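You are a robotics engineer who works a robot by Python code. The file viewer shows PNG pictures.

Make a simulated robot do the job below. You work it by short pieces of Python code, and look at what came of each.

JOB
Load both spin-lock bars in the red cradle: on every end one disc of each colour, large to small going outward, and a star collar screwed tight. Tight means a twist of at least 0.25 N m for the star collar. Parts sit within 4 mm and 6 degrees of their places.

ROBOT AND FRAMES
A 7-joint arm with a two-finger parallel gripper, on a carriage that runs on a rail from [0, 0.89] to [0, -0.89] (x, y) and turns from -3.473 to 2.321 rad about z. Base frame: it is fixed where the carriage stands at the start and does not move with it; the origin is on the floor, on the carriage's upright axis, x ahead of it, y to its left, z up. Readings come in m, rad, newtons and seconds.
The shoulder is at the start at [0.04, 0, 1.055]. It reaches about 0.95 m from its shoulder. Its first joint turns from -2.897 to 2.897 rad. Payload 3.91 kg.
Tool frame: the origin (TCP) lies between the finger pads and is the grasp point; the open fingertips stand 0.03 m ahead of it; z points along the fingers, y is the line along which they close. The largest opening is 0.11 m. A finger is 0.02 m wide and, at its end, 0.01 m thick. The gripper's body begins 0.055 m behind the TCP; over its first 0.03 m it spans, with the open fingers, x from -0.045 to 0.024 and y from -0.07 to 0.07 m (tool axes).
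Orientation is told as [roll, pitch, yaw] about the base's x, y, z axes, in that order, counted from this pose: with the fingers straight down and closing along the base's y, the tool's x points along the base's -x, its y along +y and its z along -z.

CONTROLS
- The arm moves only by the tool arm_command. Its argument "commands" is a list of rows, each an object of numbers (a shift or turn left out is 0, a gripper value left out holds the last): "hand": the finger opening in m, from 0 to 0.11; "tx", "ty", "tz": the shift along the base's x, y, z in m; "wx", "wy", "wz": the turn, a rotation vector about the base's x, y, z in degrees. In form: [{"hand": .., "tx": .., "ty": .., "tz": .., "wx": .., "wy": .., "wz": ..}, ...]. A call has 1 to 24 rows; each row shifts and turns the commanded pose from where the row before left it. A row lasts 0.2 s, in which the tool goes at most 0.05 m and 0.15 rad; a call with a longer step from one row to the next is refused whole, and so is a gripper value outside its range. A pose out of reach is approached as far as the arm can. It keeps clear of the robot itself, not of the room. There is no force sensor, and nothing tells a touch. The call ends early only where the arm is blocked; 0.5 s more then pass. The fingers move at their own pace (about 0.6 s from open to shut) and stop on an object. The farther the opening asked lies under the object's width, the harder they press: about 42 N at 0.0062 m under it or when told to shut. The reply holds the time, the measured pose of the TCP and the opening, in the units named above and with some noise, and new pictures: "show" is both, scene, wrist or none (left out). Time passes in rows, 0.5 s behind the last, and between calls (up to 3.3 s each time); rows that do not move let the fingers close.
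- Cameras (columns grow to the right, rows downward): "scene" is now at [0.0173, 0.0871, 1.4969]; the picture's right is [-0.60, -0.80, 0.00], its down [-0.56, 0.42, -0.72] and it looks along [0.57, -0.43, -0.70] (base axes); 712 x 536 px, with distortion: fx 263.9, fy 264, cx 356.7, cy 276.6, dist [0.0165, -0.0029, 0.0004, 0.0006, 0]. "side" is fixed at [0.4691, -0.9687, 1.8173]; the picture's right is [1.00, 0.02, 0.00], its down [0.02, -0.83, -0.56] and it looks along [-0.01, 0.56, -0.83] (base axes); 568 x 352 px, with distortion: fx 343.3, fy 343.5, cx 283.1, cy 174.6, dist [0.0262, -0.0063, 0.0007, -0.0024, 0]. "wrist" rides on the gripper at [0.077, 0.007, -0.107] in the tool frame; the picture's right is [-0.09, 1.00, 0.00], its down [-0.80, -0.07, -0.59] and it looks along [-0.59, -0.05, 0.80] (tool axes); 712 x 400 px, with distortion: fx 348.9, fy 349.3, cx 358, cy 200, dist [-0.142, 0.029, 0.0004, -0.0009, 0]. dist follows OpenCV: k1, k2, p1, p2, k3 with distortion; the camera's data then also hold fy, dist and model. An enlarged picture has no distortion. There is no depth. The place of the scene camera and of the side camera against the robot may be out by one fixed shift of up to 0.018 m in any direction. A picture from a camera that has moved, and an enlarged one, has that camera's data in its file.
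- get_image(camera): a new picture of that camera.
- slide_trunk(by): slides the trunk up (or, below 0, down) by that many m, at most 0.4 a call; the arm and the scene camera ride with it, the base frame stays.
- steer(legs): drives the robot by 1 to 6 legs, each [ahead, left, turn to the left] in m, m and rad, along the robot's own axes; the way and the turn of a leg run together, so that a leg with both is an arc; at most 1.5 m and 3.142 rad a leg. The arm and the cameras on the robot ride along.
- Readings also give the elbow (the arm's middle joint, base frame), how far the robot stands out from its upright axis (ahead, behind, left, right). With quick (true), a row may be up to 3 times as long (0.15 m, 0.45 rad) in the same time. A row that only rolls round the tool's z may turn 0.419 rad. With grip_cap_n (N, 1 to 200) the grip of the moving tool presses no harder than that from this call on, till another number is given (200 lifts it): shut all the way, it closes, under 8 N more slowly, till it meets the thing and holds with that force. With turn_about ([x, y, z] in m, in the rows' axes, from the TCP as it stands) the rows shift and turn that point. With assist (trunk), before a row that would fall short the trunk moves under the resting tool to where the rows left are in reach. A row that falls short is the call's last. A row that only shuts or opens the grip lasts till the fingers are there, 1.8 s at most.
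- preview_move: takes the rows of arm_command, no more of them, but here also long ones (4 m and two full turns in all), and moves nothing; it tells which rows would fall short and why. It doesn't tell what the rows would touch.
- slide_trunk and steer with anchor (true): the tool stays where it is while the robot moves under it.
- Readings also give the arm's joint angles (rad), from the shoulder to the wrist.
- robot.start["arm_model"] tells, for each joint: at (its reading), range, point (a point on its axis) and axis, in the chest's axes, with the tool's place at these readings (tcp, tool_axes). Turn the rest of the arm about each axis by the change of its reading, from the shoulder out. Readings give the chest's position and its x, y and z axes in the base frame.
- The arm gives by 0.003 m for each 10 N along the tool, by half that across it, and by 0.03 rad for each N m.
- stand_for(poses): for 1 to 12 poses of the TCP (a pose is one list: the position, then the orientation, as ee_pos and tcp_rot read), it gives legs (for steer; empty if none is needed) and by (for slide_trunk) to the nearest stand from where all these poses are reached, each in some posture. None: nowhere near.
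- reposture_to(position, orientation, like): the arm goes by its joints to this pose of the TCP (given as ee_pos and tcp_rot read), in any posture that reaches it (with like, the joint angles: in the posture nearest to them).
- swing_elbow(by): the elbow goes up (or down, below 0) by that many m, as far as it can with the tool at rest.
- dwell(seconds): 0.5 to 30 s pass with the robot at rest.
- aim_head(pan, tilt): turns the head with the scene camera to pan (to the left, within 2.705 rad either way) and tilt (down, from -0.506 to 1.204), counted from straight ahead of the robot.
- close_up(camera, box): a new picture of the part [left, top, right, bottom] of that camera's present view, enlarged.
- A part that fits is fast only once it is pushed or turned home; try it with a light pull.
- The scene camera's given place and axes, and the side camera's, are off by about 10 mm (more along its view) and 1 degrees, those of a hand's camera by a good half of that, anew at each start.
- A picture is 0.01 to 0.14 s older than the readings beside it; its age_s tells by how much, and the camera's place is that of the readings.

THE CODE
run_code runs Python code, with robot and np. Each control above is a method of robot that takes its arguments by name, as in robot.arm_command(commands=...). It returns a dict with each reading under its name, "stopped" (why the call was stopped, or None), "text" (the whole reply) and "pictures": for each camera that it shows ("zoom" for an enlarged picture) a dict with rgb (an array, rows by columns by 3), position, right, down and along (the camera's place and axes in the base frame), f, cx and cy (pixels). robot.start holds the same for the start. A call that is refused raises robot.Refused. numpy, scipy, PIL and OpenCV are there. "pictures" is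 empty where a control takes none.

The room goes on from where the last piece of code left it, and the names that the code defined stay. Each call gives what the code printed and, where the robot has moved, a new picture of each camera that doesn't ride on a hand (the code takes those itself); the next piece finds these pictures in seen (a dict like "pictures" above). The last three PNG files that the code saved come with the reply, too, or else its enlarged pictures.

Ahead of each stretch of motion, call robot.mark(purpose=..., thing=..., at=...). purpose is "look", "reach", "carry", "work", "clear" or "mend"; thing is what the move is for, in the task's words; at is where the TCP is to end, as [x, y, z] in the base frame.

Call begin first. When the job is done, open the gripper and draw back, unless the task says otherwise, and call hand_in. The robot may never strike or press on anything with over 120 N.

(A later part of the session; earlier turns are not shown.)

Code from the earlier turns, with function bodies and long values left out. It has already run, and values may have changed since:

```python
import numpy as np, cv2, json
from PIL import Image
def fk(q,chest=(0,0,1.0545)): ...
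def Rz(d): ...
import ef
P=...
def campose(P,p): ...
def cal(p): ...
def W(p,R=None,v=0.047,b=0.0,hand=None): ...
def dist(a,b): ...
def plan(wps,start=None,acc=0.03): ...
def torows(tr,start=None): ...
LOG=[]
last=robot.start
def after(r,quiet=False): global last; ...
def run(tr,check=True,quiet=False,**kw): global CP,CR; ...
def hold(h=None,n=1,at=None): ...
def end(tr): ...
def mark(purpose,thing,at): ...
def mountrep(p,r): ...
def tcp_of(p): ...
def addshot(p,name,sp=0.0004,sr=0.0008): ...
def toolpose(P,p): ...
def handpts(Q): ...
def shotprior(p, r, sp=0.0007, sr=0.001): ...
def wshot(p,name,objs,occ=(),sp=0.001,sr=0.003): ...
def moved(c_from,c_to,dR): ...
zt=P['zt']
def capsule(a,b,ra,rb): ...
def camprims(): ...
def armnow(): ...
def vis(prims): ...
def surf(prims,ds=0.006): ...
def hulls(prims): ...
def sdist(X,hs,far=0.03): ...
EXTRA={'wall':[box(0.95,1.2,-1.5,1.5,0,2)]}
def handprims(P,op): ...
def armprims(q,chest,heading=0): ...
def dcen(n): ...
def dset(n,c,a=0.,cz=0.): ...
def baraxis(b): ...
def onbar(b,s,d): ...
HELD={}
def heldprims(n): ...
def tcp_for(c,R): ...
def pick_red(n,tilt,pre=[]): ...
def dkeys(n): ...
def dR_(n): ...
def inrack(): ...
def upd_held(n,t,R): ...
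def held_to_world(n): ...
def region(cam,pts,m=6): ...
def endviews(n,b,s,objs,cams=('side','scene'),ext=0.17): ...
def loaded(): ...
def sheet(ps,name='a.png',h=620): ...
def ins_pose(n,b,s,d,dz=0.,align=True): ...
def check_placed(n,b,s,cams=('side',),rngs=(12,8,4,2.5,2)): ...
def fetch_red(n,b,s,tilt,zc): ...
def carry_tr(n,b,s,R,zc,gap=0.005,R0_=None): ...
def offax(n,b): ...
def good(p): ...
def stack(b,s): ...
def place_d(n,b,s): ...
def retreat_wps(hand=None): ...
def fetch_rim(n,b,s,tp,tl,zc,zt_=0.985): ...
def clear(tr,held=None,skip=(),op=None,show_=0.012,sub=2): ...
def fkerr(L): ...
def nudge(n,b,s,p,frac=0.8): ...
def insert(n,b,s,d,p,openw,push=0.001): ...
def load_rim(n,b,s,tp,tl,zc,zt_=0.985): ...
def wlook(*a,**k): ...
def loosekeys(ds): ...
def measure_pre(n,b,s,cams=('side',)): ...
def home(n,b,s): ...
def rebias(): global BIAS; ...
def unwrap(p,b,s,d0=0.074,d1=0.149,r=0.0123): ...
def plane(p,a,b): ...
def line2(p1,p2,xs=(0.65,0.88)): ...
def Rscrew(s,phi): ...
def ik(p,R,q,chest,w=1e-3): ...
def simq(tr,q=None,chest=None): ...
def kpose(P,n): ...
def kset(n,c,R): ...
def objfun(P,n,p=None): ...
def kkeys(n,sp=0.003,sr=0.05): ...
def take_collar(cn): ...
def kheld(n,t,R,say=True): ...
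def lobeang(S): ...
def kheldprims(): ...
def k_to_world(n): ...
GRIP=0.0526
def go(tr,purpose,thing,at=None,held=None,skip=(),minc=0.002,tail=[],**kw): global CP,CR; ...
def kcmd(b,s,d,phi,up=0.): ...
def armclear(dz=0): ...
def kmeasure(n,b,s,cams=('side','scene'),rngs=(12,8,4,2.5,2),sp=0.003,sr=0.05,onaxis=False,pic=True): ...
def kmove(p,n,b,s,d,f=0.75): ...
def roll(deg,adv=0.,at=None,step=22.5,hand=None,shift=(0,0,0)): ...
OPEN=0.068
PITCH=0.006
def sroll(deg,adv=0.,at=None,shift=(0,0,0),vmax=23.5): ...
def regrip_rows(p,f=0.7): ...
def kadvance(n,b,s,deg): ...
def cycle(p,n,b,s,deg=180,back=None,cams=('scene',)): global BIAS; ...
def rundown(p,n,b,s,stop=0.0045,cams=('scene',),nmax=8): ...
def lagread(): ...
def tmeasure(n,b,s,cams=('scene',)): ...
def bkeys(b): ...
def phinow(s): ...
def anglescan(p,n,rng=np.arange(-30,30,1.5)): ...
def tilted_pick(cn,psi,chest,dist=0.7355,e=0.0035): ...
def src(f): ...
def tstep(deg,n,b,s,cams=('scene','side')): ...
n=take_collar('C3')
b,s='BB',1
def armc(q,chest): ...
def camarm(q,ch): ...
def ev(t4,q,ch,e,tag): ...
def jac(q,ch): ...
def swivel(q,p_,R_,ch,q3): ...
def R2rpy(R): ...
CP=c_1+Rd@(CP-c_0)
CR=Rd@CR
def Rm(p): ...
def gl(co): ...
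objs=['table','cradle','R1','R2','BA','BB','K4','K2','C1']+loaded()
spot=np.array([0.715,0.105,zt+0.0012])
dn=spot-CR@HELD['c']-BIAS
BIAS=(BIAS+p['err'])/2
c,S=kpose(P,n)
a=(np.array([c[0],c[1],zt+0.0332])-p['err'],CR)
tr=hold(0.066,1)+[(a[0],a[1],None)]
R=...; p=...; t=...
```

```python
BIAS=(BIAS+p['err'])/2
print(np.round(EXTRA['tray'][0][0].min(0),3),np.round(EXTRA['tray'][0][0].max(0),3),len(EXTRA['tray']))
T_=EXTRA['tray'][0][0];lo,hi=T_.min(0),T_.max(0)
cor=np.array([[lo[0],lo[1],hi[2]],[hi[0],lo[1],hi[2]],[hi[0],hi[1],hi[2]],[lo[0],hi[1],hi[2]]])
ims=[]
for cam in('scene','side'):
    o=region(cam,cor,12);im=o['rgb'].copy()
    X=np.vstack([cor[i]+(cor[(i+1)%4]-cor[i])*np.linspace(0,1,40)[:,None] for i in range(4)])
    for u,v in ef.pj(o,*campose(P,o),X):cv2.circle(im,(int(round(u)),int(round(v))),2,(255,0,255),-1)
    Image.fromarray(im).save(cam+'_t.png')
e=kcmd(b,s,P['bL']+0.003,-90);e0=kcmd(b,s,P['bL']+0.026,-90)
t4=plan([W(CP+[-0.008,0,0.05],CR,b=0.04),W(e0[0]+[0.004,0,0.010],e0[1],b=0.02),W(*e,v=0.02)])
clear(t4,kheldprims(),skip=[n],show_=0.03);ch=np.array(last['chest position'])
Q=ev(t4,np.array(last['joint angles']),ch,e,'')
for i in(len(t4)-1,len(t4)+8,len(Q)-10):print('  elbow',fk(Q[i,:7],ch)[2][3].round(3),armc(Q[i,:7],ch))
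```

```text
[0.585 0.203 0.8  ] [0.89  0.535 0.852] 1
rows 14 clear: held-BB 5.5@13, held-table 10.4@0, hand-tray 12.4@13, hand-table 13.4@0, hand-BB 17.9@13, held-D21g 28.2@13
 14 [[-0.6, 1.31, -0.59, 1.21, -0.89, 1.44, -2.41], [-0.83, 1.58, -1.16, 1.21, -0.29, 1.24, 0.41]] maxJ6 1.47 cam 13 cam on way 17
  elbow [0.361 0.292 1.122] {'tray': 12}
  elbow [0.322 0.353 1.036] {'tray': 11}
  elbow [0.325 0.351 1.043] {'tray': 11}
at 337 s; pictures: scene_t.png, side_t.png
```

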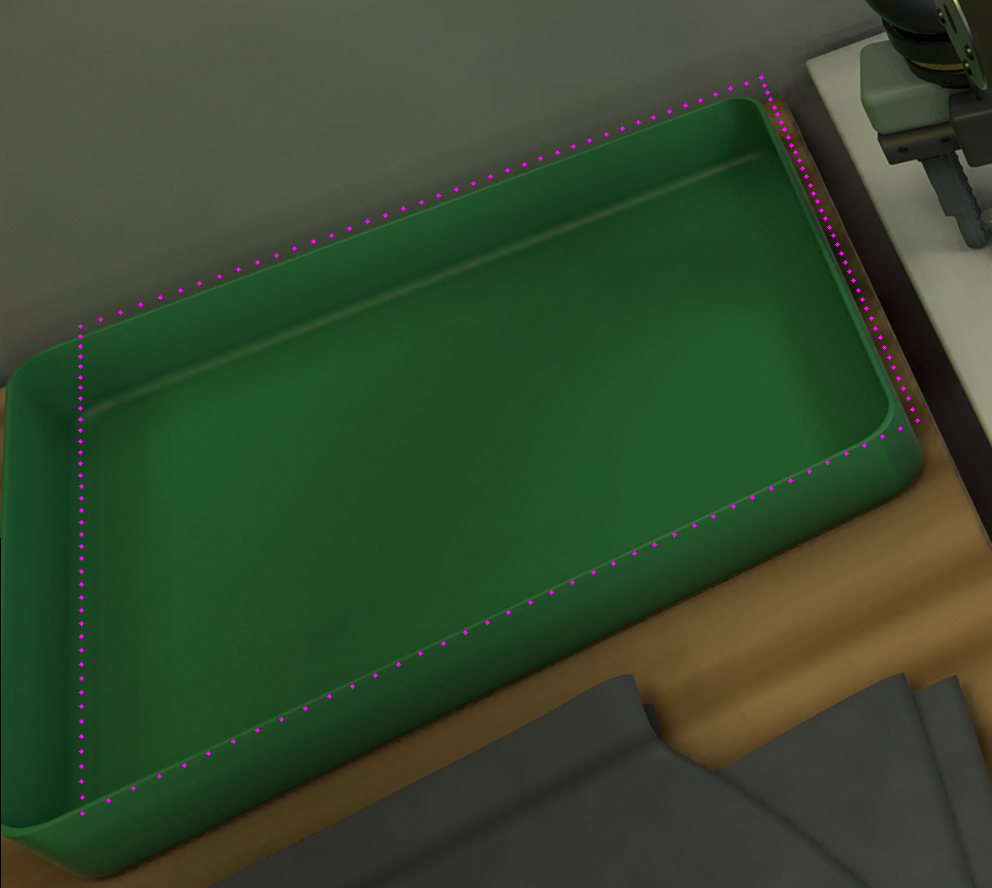

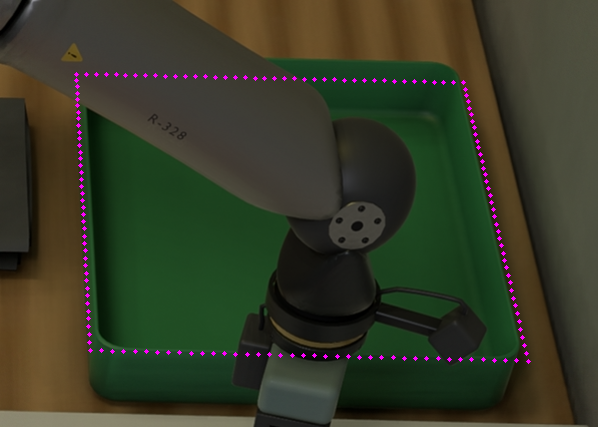

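```python
go(t4,'carry','star collar',held=kheldprims(),skip=[n])
k_to_world(n);p=kmeasure(n,b,s,cams=('scene',));armclear()
```

```text
rows 14 clear: held-BB 5.5@13, held-table 10.4@0
t 340.4 cmd [0.6501 0.0663 0.9037] err mm [ 0.7 -4.1  1.4] mrad [-0.2 -5.  -1.7] open 0.0576 q [-0.6   1.31 -0.61  1.22 -0.87  1.43 -2.42] 
W171 n 1921 med|r| 0.43; sC172 n 2030 med|r| 0.27; 
tool err mm [-0.9 -3.2 -0.2] mrad [ 2.3 -3.9  2.1]
collar: face at 0.1513 (-2.6 mm past the tip, 28.3 mm to the green disc) off axis [0.5 0.  0.1] tilt deg [ 0.2  0.  -0.3] angle -30.2
collar in hand mm [-0.3 -0.1 32.3] axis [0.003 0.005 1.   ] lobe angle -0.4
BBx 0.6493, BBy -0.1205, BByaw 0.0044
arm clear {'tray': 12, 'wood': 49}
at 340 s; pictures: scene, side, a.png
```

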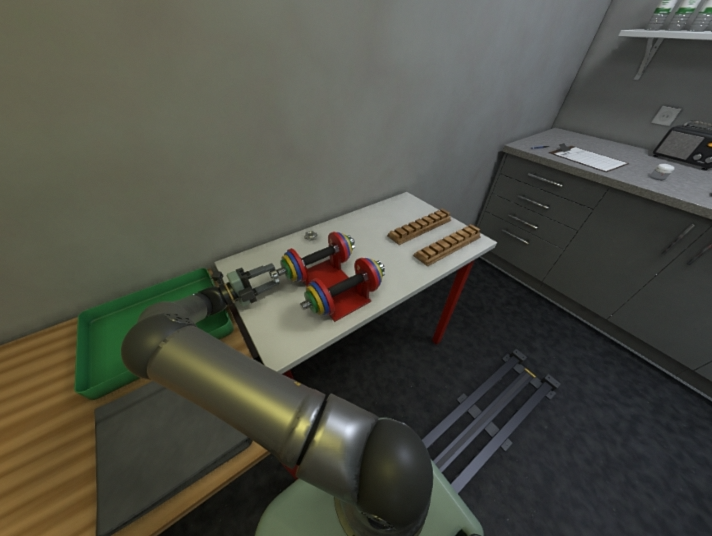

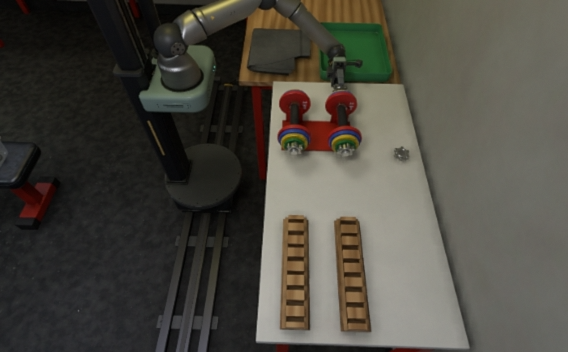

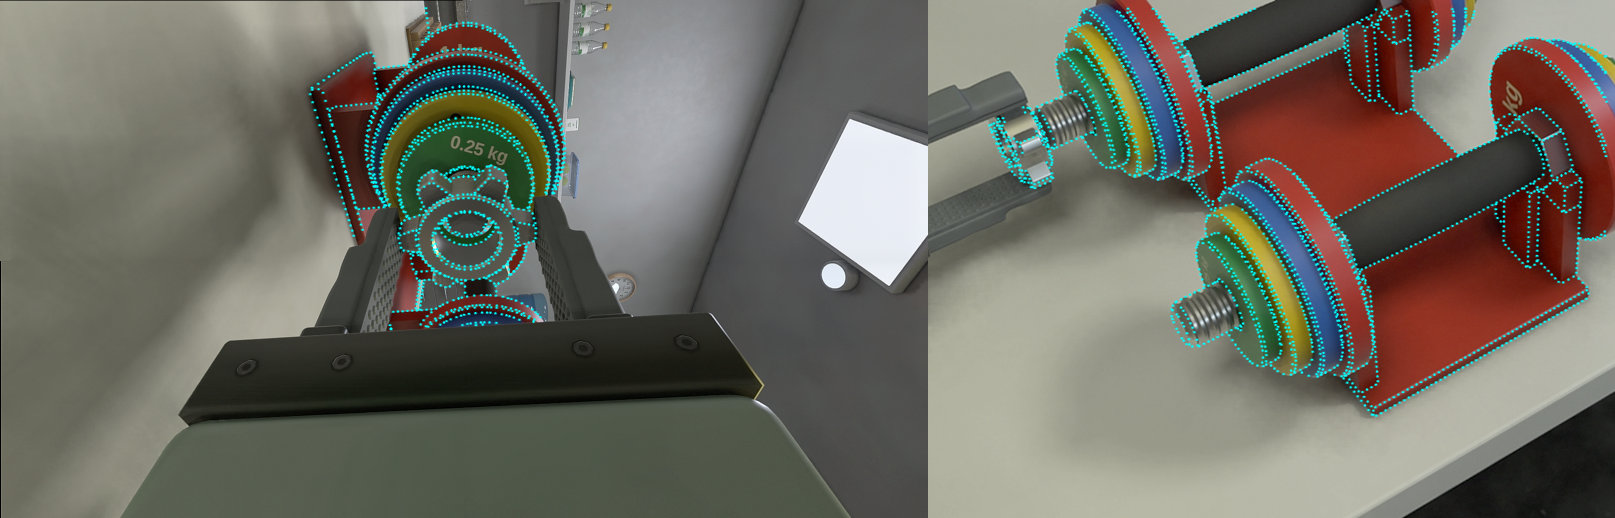

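```python
dv=kmove(p,n,b,s,0.1420);print(dv,[round(P[d+'y']-P[b+'y'],4) for d in stack(b,s)])
BIAS=(BIAS+p['err'])/2
lat=dv*[1,0,1];ax_=dv*[0,1,0]
tr=[(CP+lat+ax_*0.3,CR,None),(CP+lat+ax_*0.7,CR,None),(CP+dv,CR,None)]
mark('work','star collar',CP+dv);run(tr)
kset(n,onbar(b,s,0.145),CR@HELD['R']);p=kmeasure(n,b,s,cams=('scene',))
```

```text
[-0.0004 -0.0094 -0.0001] [np.float64(0.0801), np.float64(0.0943), np.float64(0.1063), np.float64(0.118)]
t 341.1 cmd [0.6497 0.0568 0.9037] err mm [0.1 0.5 1.2] mrad [ 1.8 -5.  -1.7] open 0.0576 q [-0.6   1.31 -0.62  1.23 -0.87  1.42 -2.41] 
W173 n 1935 med|r| 0.47; sC174 n 2008 med|r| 0.28; 
tool err mm [-1.2  0.   0. ] mrad [ 4.  -4.   1.6]
collar: face at 0.1445 (4.3 mm past the tip, 22.2 mm to the green disc) off axis [-0.3 -0.   0.3] tilt deg [ 0.2  0.  -0.6] angle -30.2
collar in hand mm [-0.4 -0.  32.2] axis [0.009 0.007 1.   ] lobe angle -0.4
BBx 0.6493, BBy -0.1198, BByaw 0.0046
at 341 s; pictures: scene, side, a.png
```

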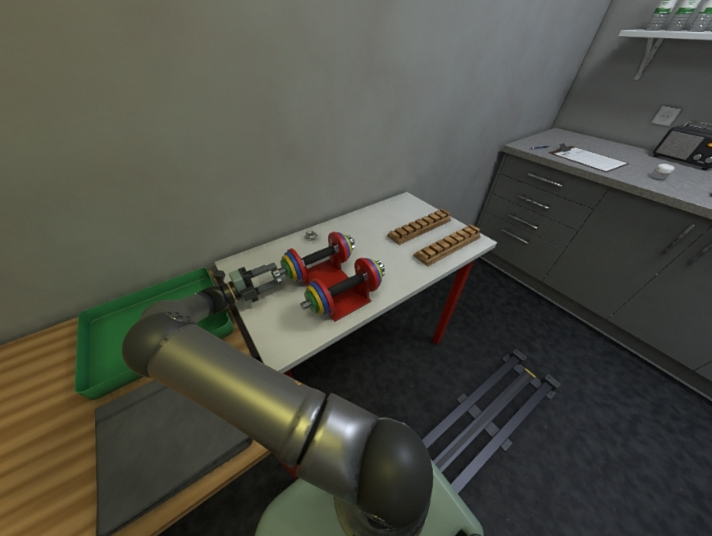

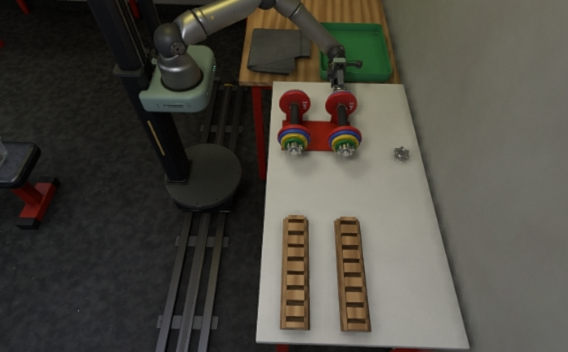

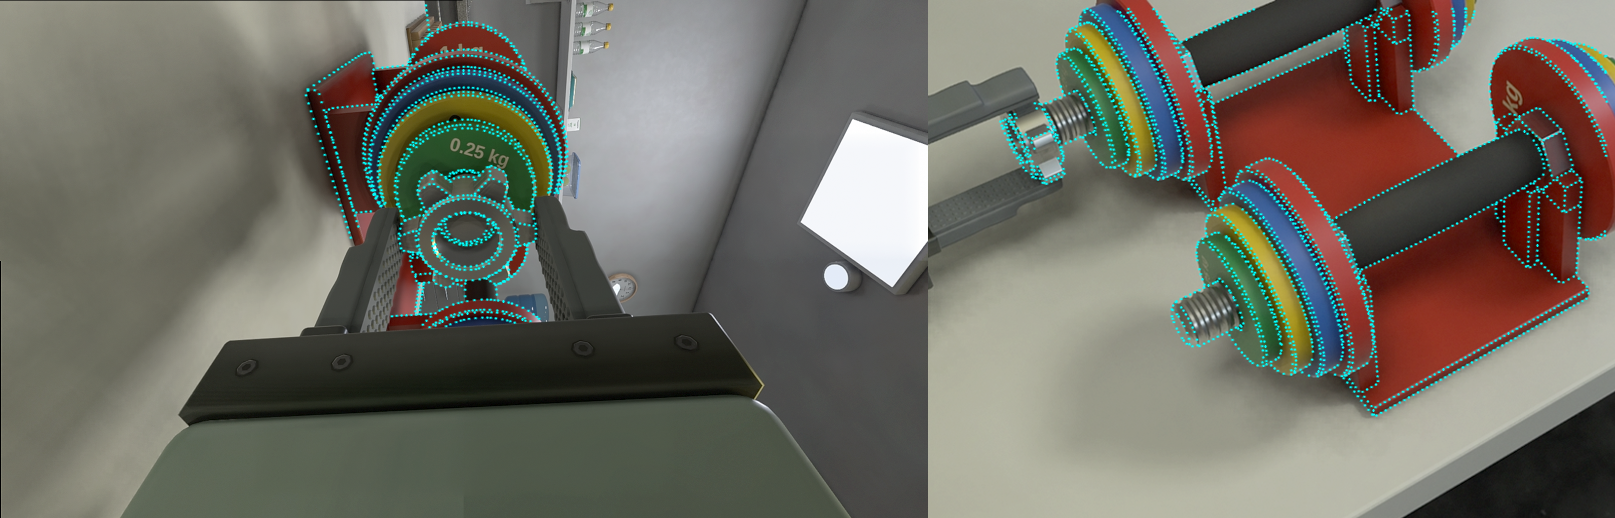

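```python
ec=CR@(HELD['c']*[1,1,0])*2
mark('work','star collar',onbar(b,s,0.1212+0.034))
run(sroll(180,0.0012,shift=ec*0.8))
kadvance(n,b,s,180);P['BBy']=-0.1207;p=kmeasure(n,b,s,cams=('scene','side'));armclear();print(last['elbow'])
```

```text
t 343.3 cmd [0.6491 0.0556 0.9036] err mm [-0.4 -1.1  2.5] mrad [-2.2 -4.   1.7] open 0.0576 q [-0.82  1.61 -1.2   1.23 -0.24  1.2   0.39] 
W175 n 2014 med|r| 0.27; sC176 n 2002 med|r| 0.23; side n 507 med|r| 0.36; 
tool err mm [-1.3 -1.1 -0.3] mrad [ 4.3 -7.1  0.3]
collar: face at 0.1420 (6.7 mm past the tip, 19.2 mm to the green disc) off axis [-0.3 -0.   0.2] tilt deg [-0.1 -0.   0.4] angle 150.2
collar in hand mm [-0.7 -0.3 32.8] axis [ 0.009 -0.003  1.   ] lobe angle -0.2
BBx 0.6494, BBy -0.1204, BByaw 0.0037
arm clear {'tray': 11, 'wood': 48}
[0.3227, 0.353, 1.0305]
at 343 s; pictures: scene, side, a.png
```

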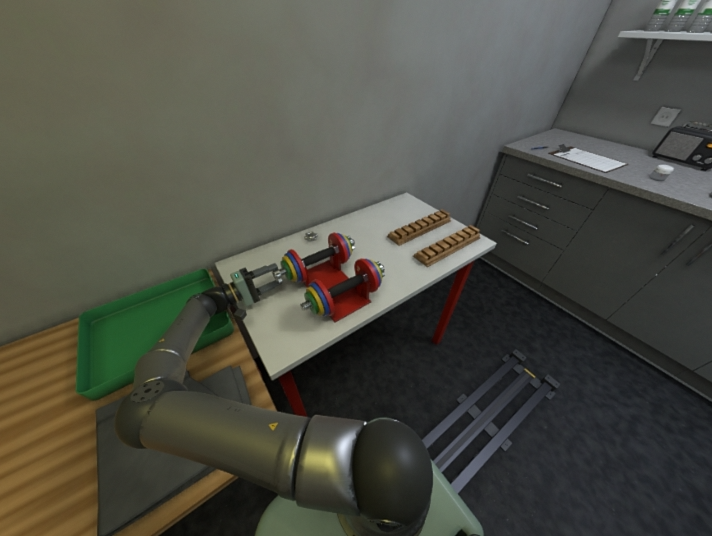

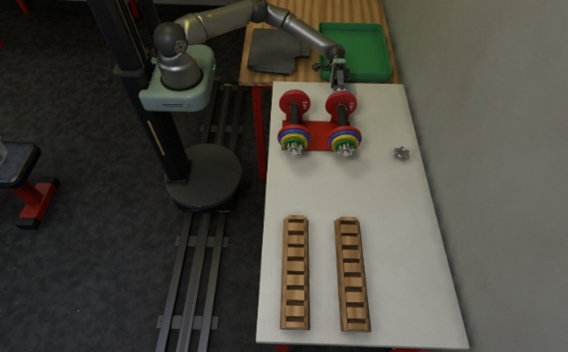

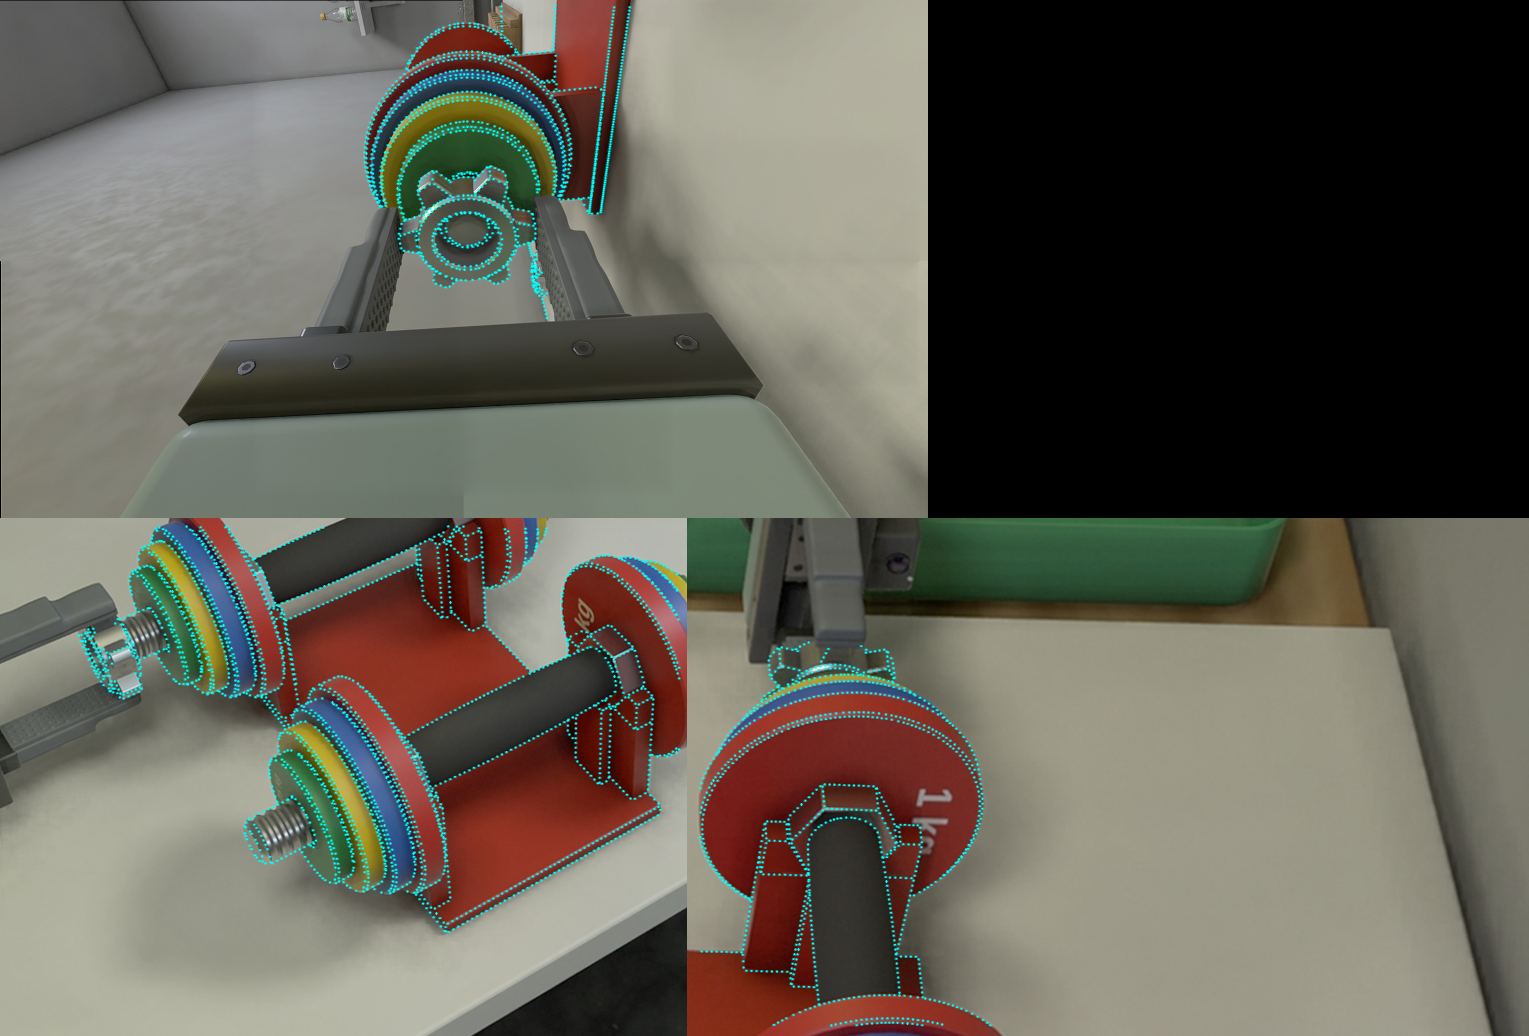

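```python
run([(CP-CR[:,2]*0.004,CR,None)])
p=kmeasure(n,b,s,cams=('scene','side'),pic=True)
```

```text
t 343.8 cmd [0.6491 0.0596 0.9036] err mm [-0.3 -5.1  2.4] mrad [-2.2 -4.   1.7] open 0.0576 q [-0.82  1.61 -1.2   1.23 -0.24  1.2   0.39] 
W177 n 2011 med|r| 0.29; sC178 n 2004 med|r| 0.24; side n 507 med|r| 0.31; 
tool err mm [-1.1 -5.1 -0.4] mrad [ 3.6 -6.8 -0.6]
collar: face at 0.1420 (6.8 mm past the tip, 19.3 mm to the green disc) off axis [-0.1 -0.   0.2] tilt deg [-0.  -0.   0.4] angle 150.2
collar in hand mm [-0.8 -0.3 32.9] axis [ 0.007 -0.003  1.   ] lobe angle -0.2
BBx 0.6494, BBy -0.1204, BByaw 0.0036
at 344 s; pictures: scene, side, a.png
```

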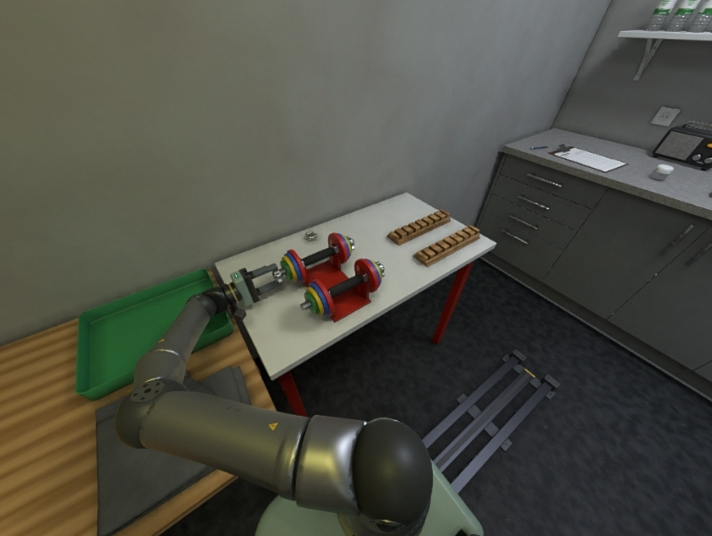

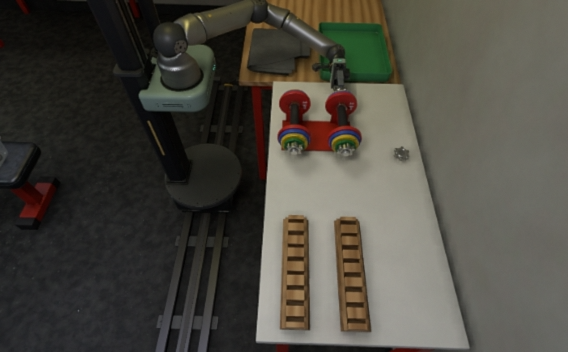

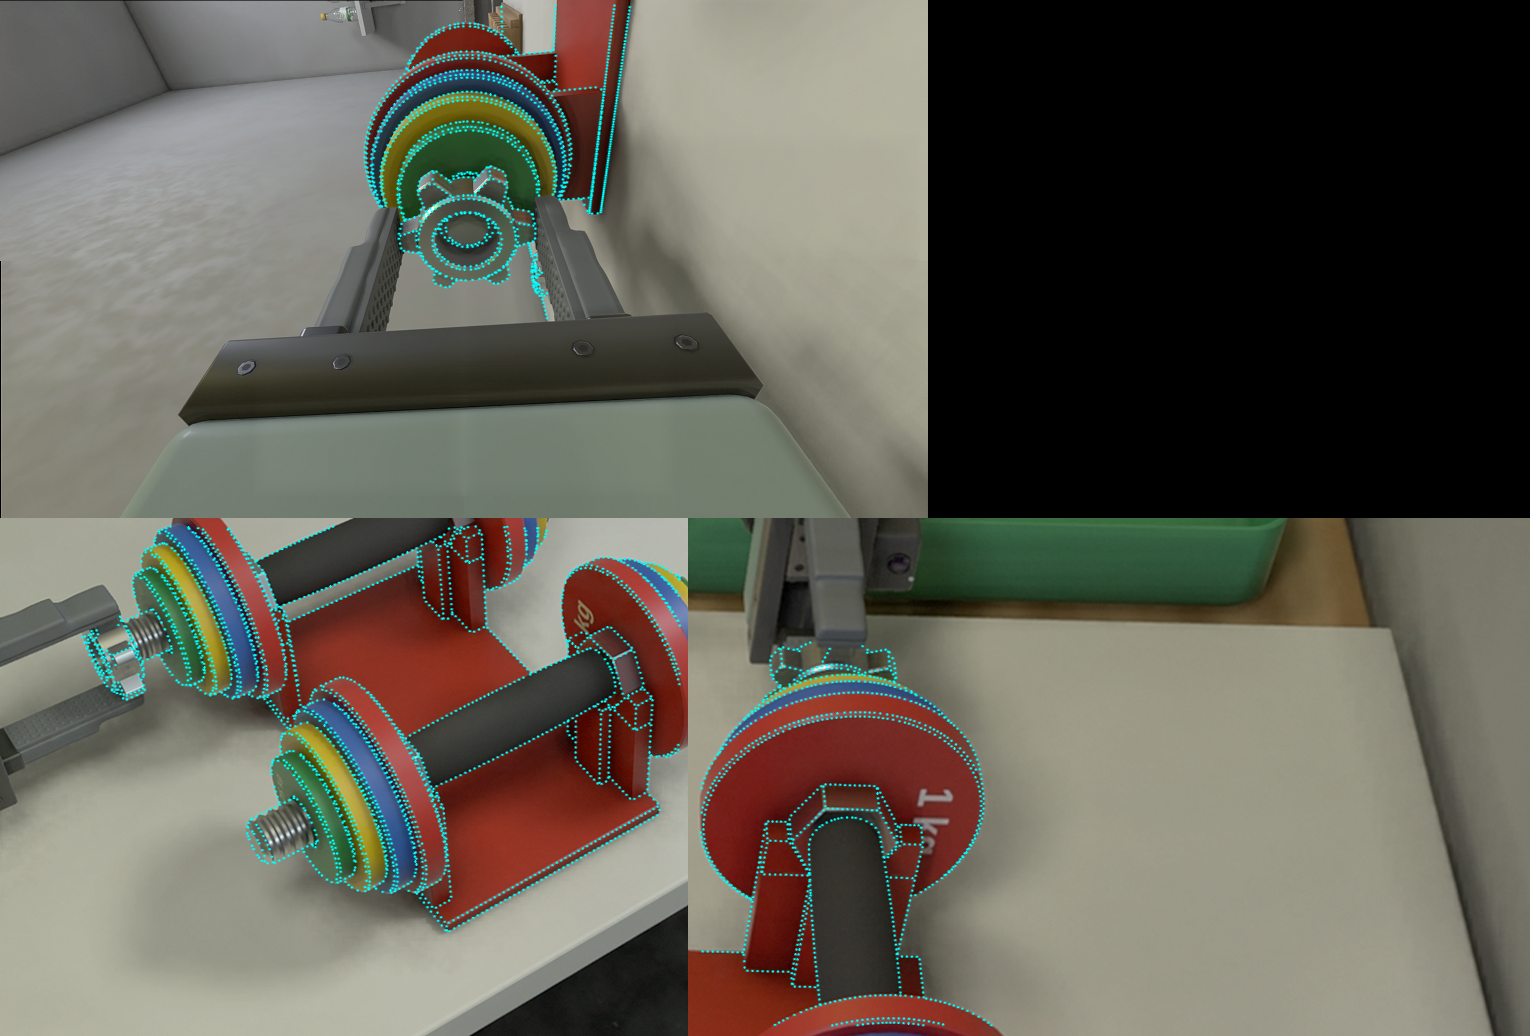

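```python
BIAS=np.array([-0.001,-0.003,-0.0003])
tgt=kcmd(b,s,0.1420,90)[0]+CR@(HELD['c']-[0,0,0.034])
print(tgt-CP)
a=(CP+(tgt-CP)*0.6,CR)
tr=[(a[0],a[1],OPEN)];tr+=sroll(-180,0,a,shift=(tgt-CP)*0.4)
run(tr)
kset(n,onbar(b,s,0.1420),kpose(P,n)[1])
p=kmeasure(n,b,s,cams=('scene','side'),pic=False)
if abs(p['d']-0.142)<0.001 and good(p):
    p=rundown(p,n,b,s,stop=0.0055,cams=('scene','side'),nmax=5)
sheet([p]+p['ov'],h=520);armclear()
```

```text
[ 0.0007 -0.001  -0.0001]
t 346.5 cmd [0.6498 0.0586 0.9035] err mm [ 0.6 -1.1  1.6] mrad [ 4.8 -1.  -1.7] open 0.0684 q [-0.6   1.31 -0.61  1.23 -0.87  1.41 -2.41] 
W179 n 2020 med|r| 0.40; sC180 n 2020 med|r| 0.28; side n 513 med|r| 0.35; 
tool err mm [-0.6 -1.6 -0.3] mrad [ 5.7 -1.1  0.7]
collar: face at 0.1421 (6.7 mm past the tip, 19.2 mm to the green disc) off axis [-0.4 -0.   0.3] tilt deg [ 0.2  0.  -0.2] angle 149.5
collar in hand mm [-0.9  0.5 35.5] axis [0.002 0.009 1.   ] lobe angle -0.6
BBx 0.6494, BBy -0.1205, BByaw 0.0040
t 351.8 gap 16.6 mm d 0.1392 in hand [-1.  -1.3 34. ] lobe -0.7 bar y -0.1204 elbow z 1.126 q7 -2.41 fit False
CHECK
arm clear {'tray': 16}
at 352 s; pictures: scene, side, a.png
```

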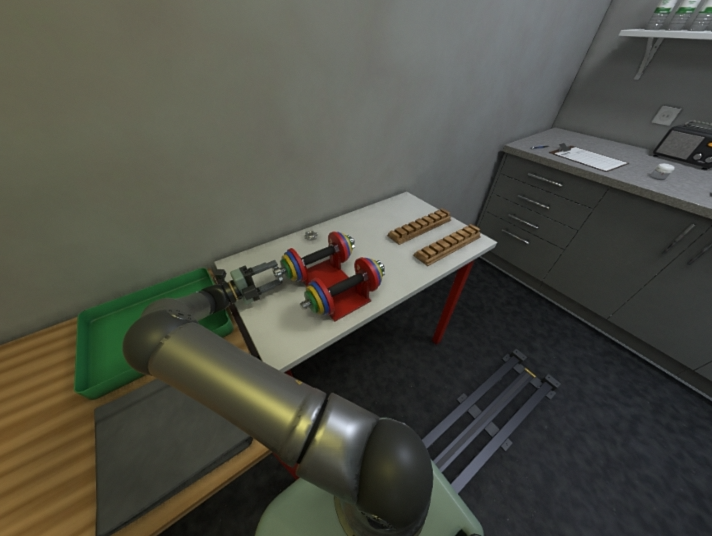

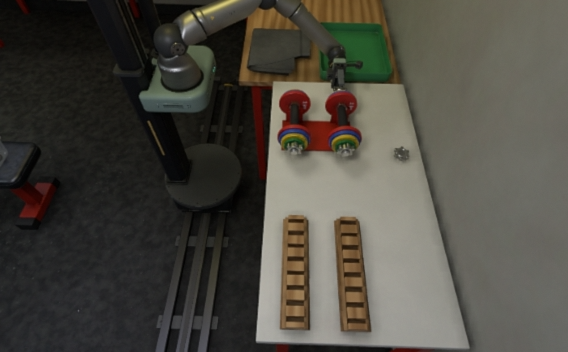

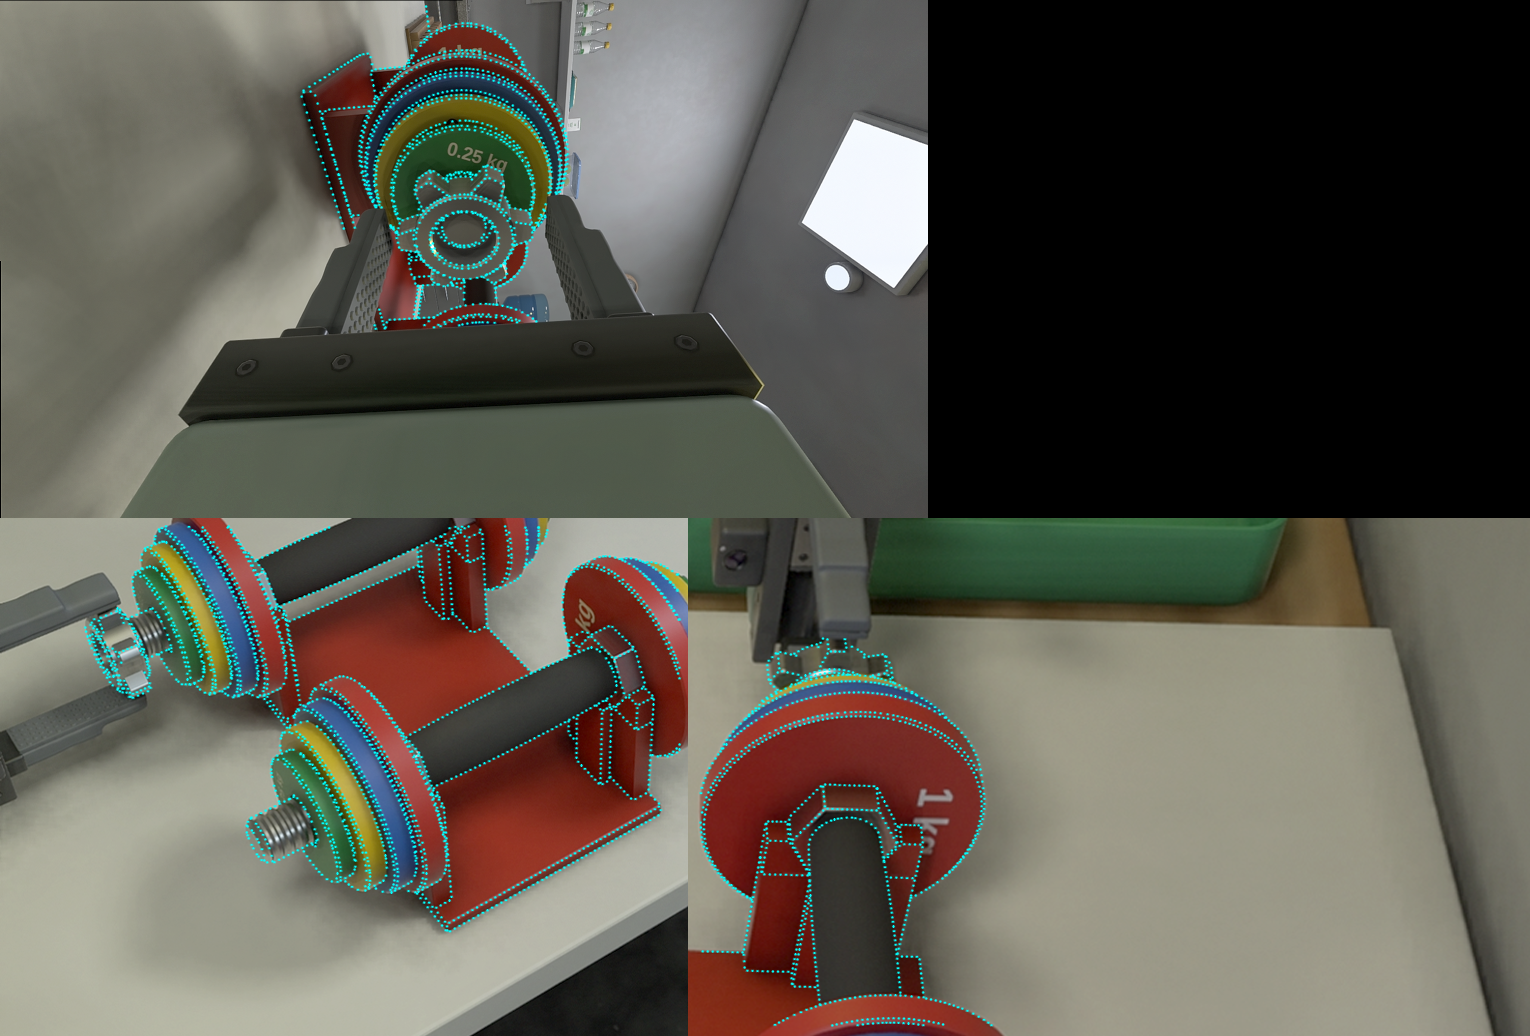

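```python
def good(p):
    r=np.concatenate([s_['r'][s_['ok']] for s_ in p['_s'].values()]);return np.median(np.abs(r))<0.7
p=rundown(p,n,b,s,stop=0.0055,cams=('scene','side'),nmax=4)
sheet([p]+p['ov'],h=520);armclear()
```

```text
t 357.2 gap 13.1 mm d 0.1362 in hand [ 1.   0.4 33.9] lobe -0.8 bar y -0.1207 elbow z 1.130 q7 -2.39 fit True
t 362.1 gap 10.7 mm d 0.1332 in hand [-0.2  0.5 33.9] lobe -0.4 bar y -0.1203 elbow z 1.127 q7 -2.39 fit True
t 367.2 gap 7.1 mm d 0.1302 in hand [ 0.9  0.2 34.2] lobe 0.2 bar y -0.1205 elbow z 1.127 q7 -2.39 fit True
t 372.3 gap 4.1 mm d 0.1269 in hand [ 0.3  0.6 33.5] lobe 0.6 bar y -0.1203 elbow z 1.132 q7 -2.39 fit True
arm clear {'tray': 13, 'wood': 50}
at 372 s; pictures: scene, side, a.png
```

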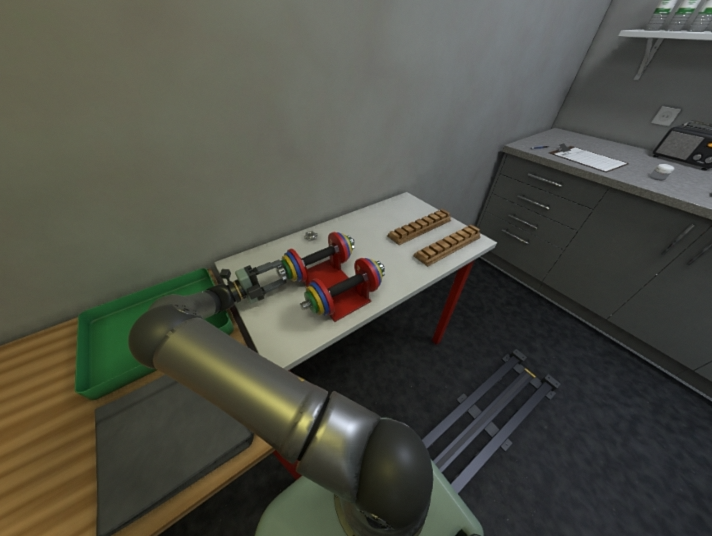

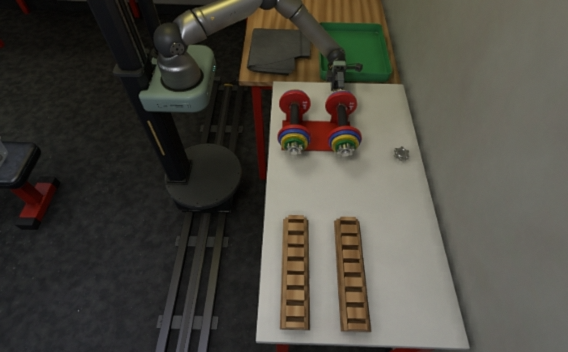

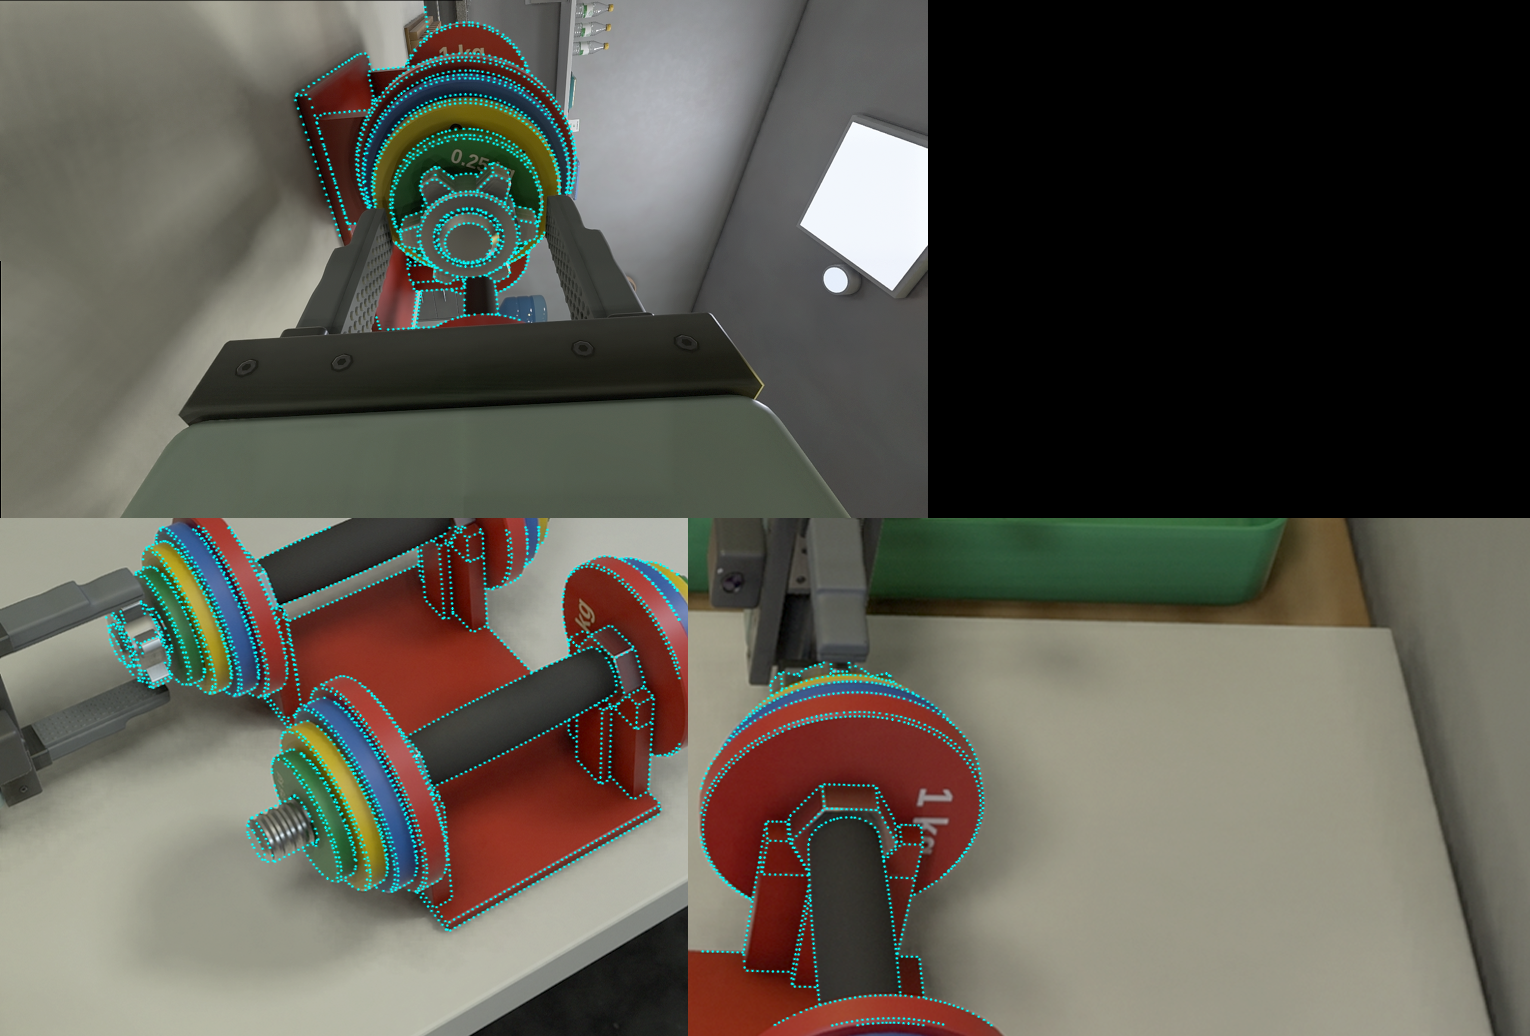

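```python
a=(CP,CR);tt=sroll(195,0.00325,a);tt+=sroll(-210,0,end(tt));clear(tt,None,skip=[n],show_=0.03,op=0.068);Q=simq(tt);print(Q[:,:7].round(2)[[9,-1]],[camarm(q_[:7],ch)[2] for q_ in Q[:11]])
p=cycle(p,n,b,s,deg=195,back=210,cams=('scene','side'))
print(phinow(s),p['ang'],[round(P[d+'y']-P[b+'y'],4) for d in stack(b,s)],'roll',np.degrees(P[b+'r']))
sheet([p]+p['ov'],h=520)
```

```text
rows 21 clear: hand-D21g 4.7@17, hand-tray 12.4@16, hand-D23y 14.7@15, hand-BB 20.3@15, hand-table 24.8@1, hand-D20b 26.9@17
[[-0.82  1.6  -1.19  1.25 -0.25  1.17  0.66]
 [-0.54  1.28 -0.53  1.25 -0.97  1.43 -2.63]] [18, 19, 18, 18, 16, 14, 14, 16, 17, 17, 17]
t 378.0 gap 0.9 mm d 0.1235 in hand [ 0.6  1.1 32.6] lobe -28.6 bar y -0.1201 elbow z 1.133 q7 -2.63 fit True
-104.99981671734074 166.48645184815163 [np.float64(0.0807), np.float64(0.0934), np.float64(0.1059), np.float64(0.1176)] roll 0.7402733165586238
at 378 s; pictures: scene, side, a.png
```

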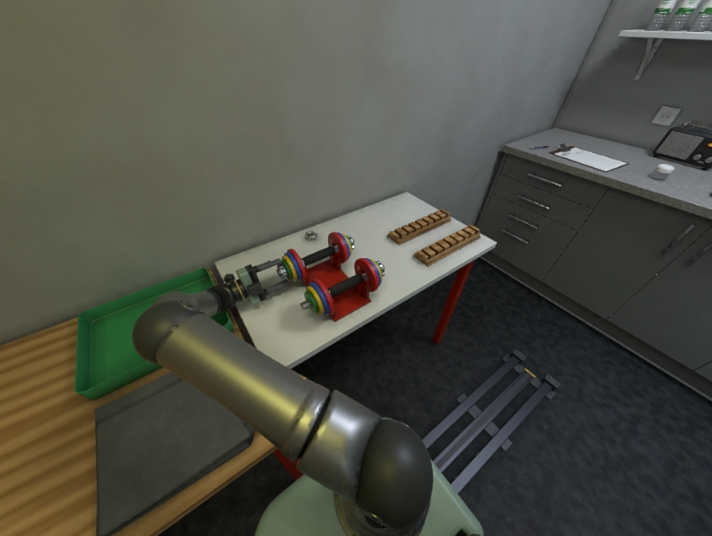

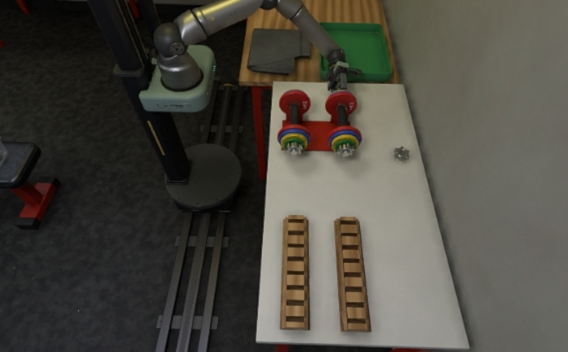

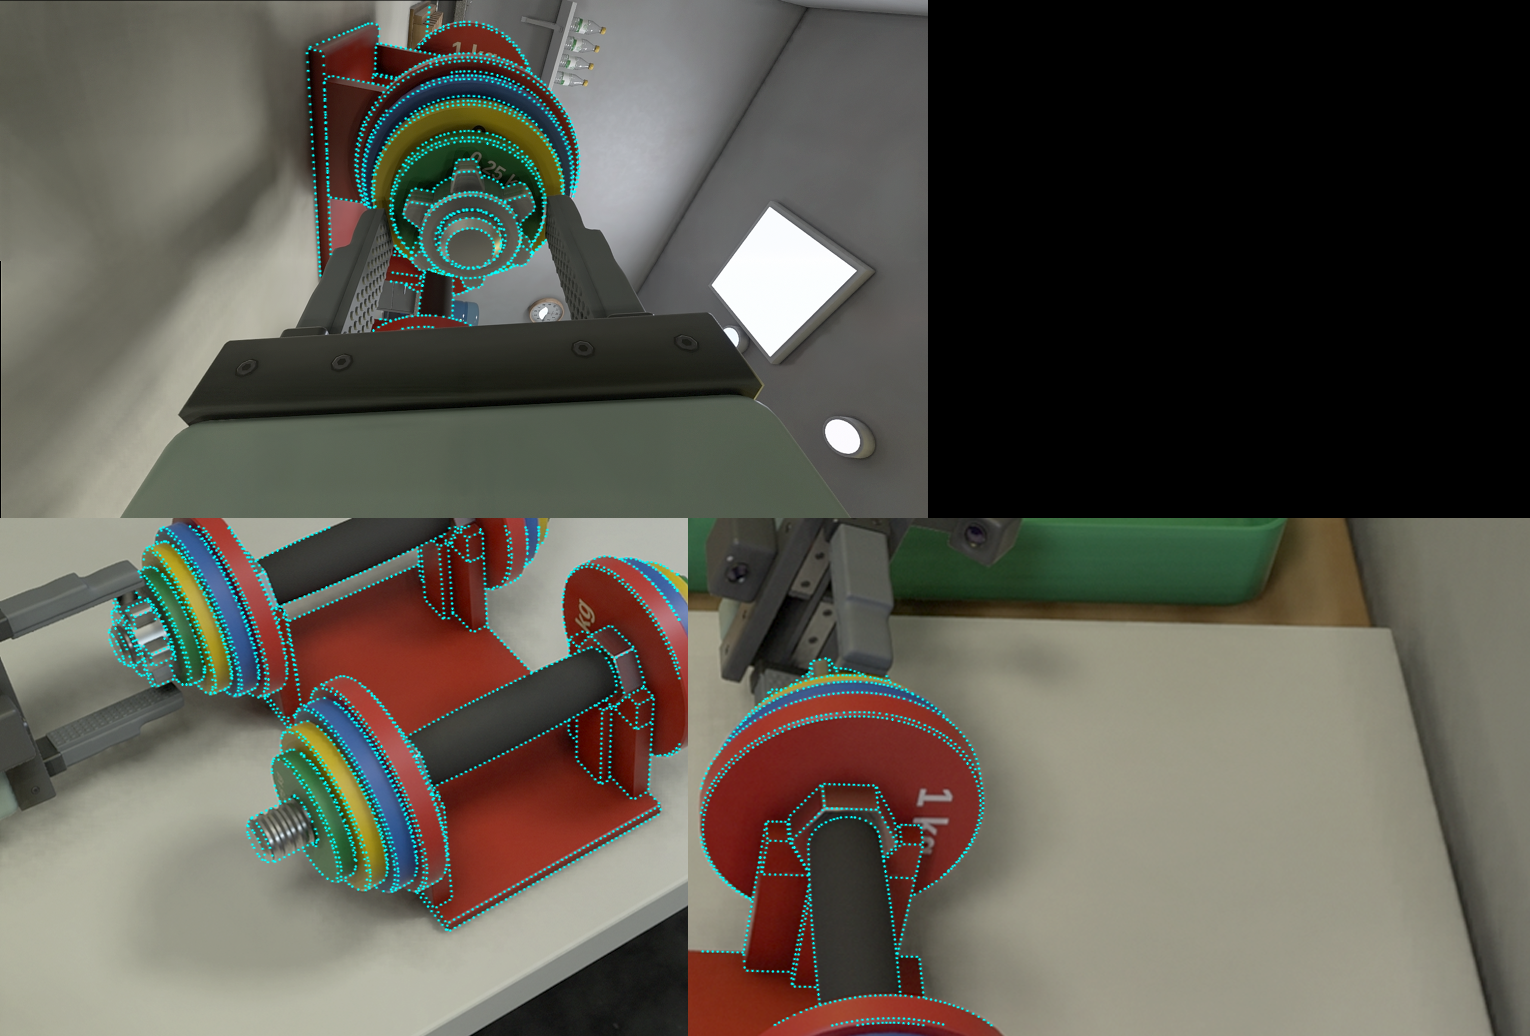

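```python
ee=CR@(HELD['c']-[0,-0.00015,0.0338])*0.7;a=(CP+ee,CR@Rz(1.2))
tr=[(a[0],a[1],None)]+hold(0.04,1,a)+sroll(95,PITCH*95/360,a)
HELD['c']=HELD['c']-CR.T@ee;HELD['R']=Rz(-1.2)@HELD['R']
run(tr)
q=tmeasure(n,b,s,cams=('scene','side'));print('collar angle %.1f'%q['ang'],'bar roll %.1f'%np.degrees(P[b+'r']),[round(P[d+'y']-P[b+'y'],4) for d in stack(b,s)])
sheet([q]+q['ov'],h=520)
```

```text
t 380.1 cmd [0.6492 0.0386 0.9039] err mm [ 0.8 -4.7  1. ] mrad [ 5.  -1.8  4.5] open 0.0513 q [-0.68  1.39 -0.83  1.27 -0.69  1.27 -1.07] 
phi -8.8 lag mrad cam -3.5 read -1.9 d 0.1224 gap -0.1 lobe in hand 29.7 open 0.0513 err [-0.9 -3.6 -0.1] True
collar angle -98.9 bar roll 0.7 [np.float64(0.081), np.float64(0.0947), np.float64(0.1069), np.float64(0.1175)]
at 380 s; pictures: scene, side, a.png
```

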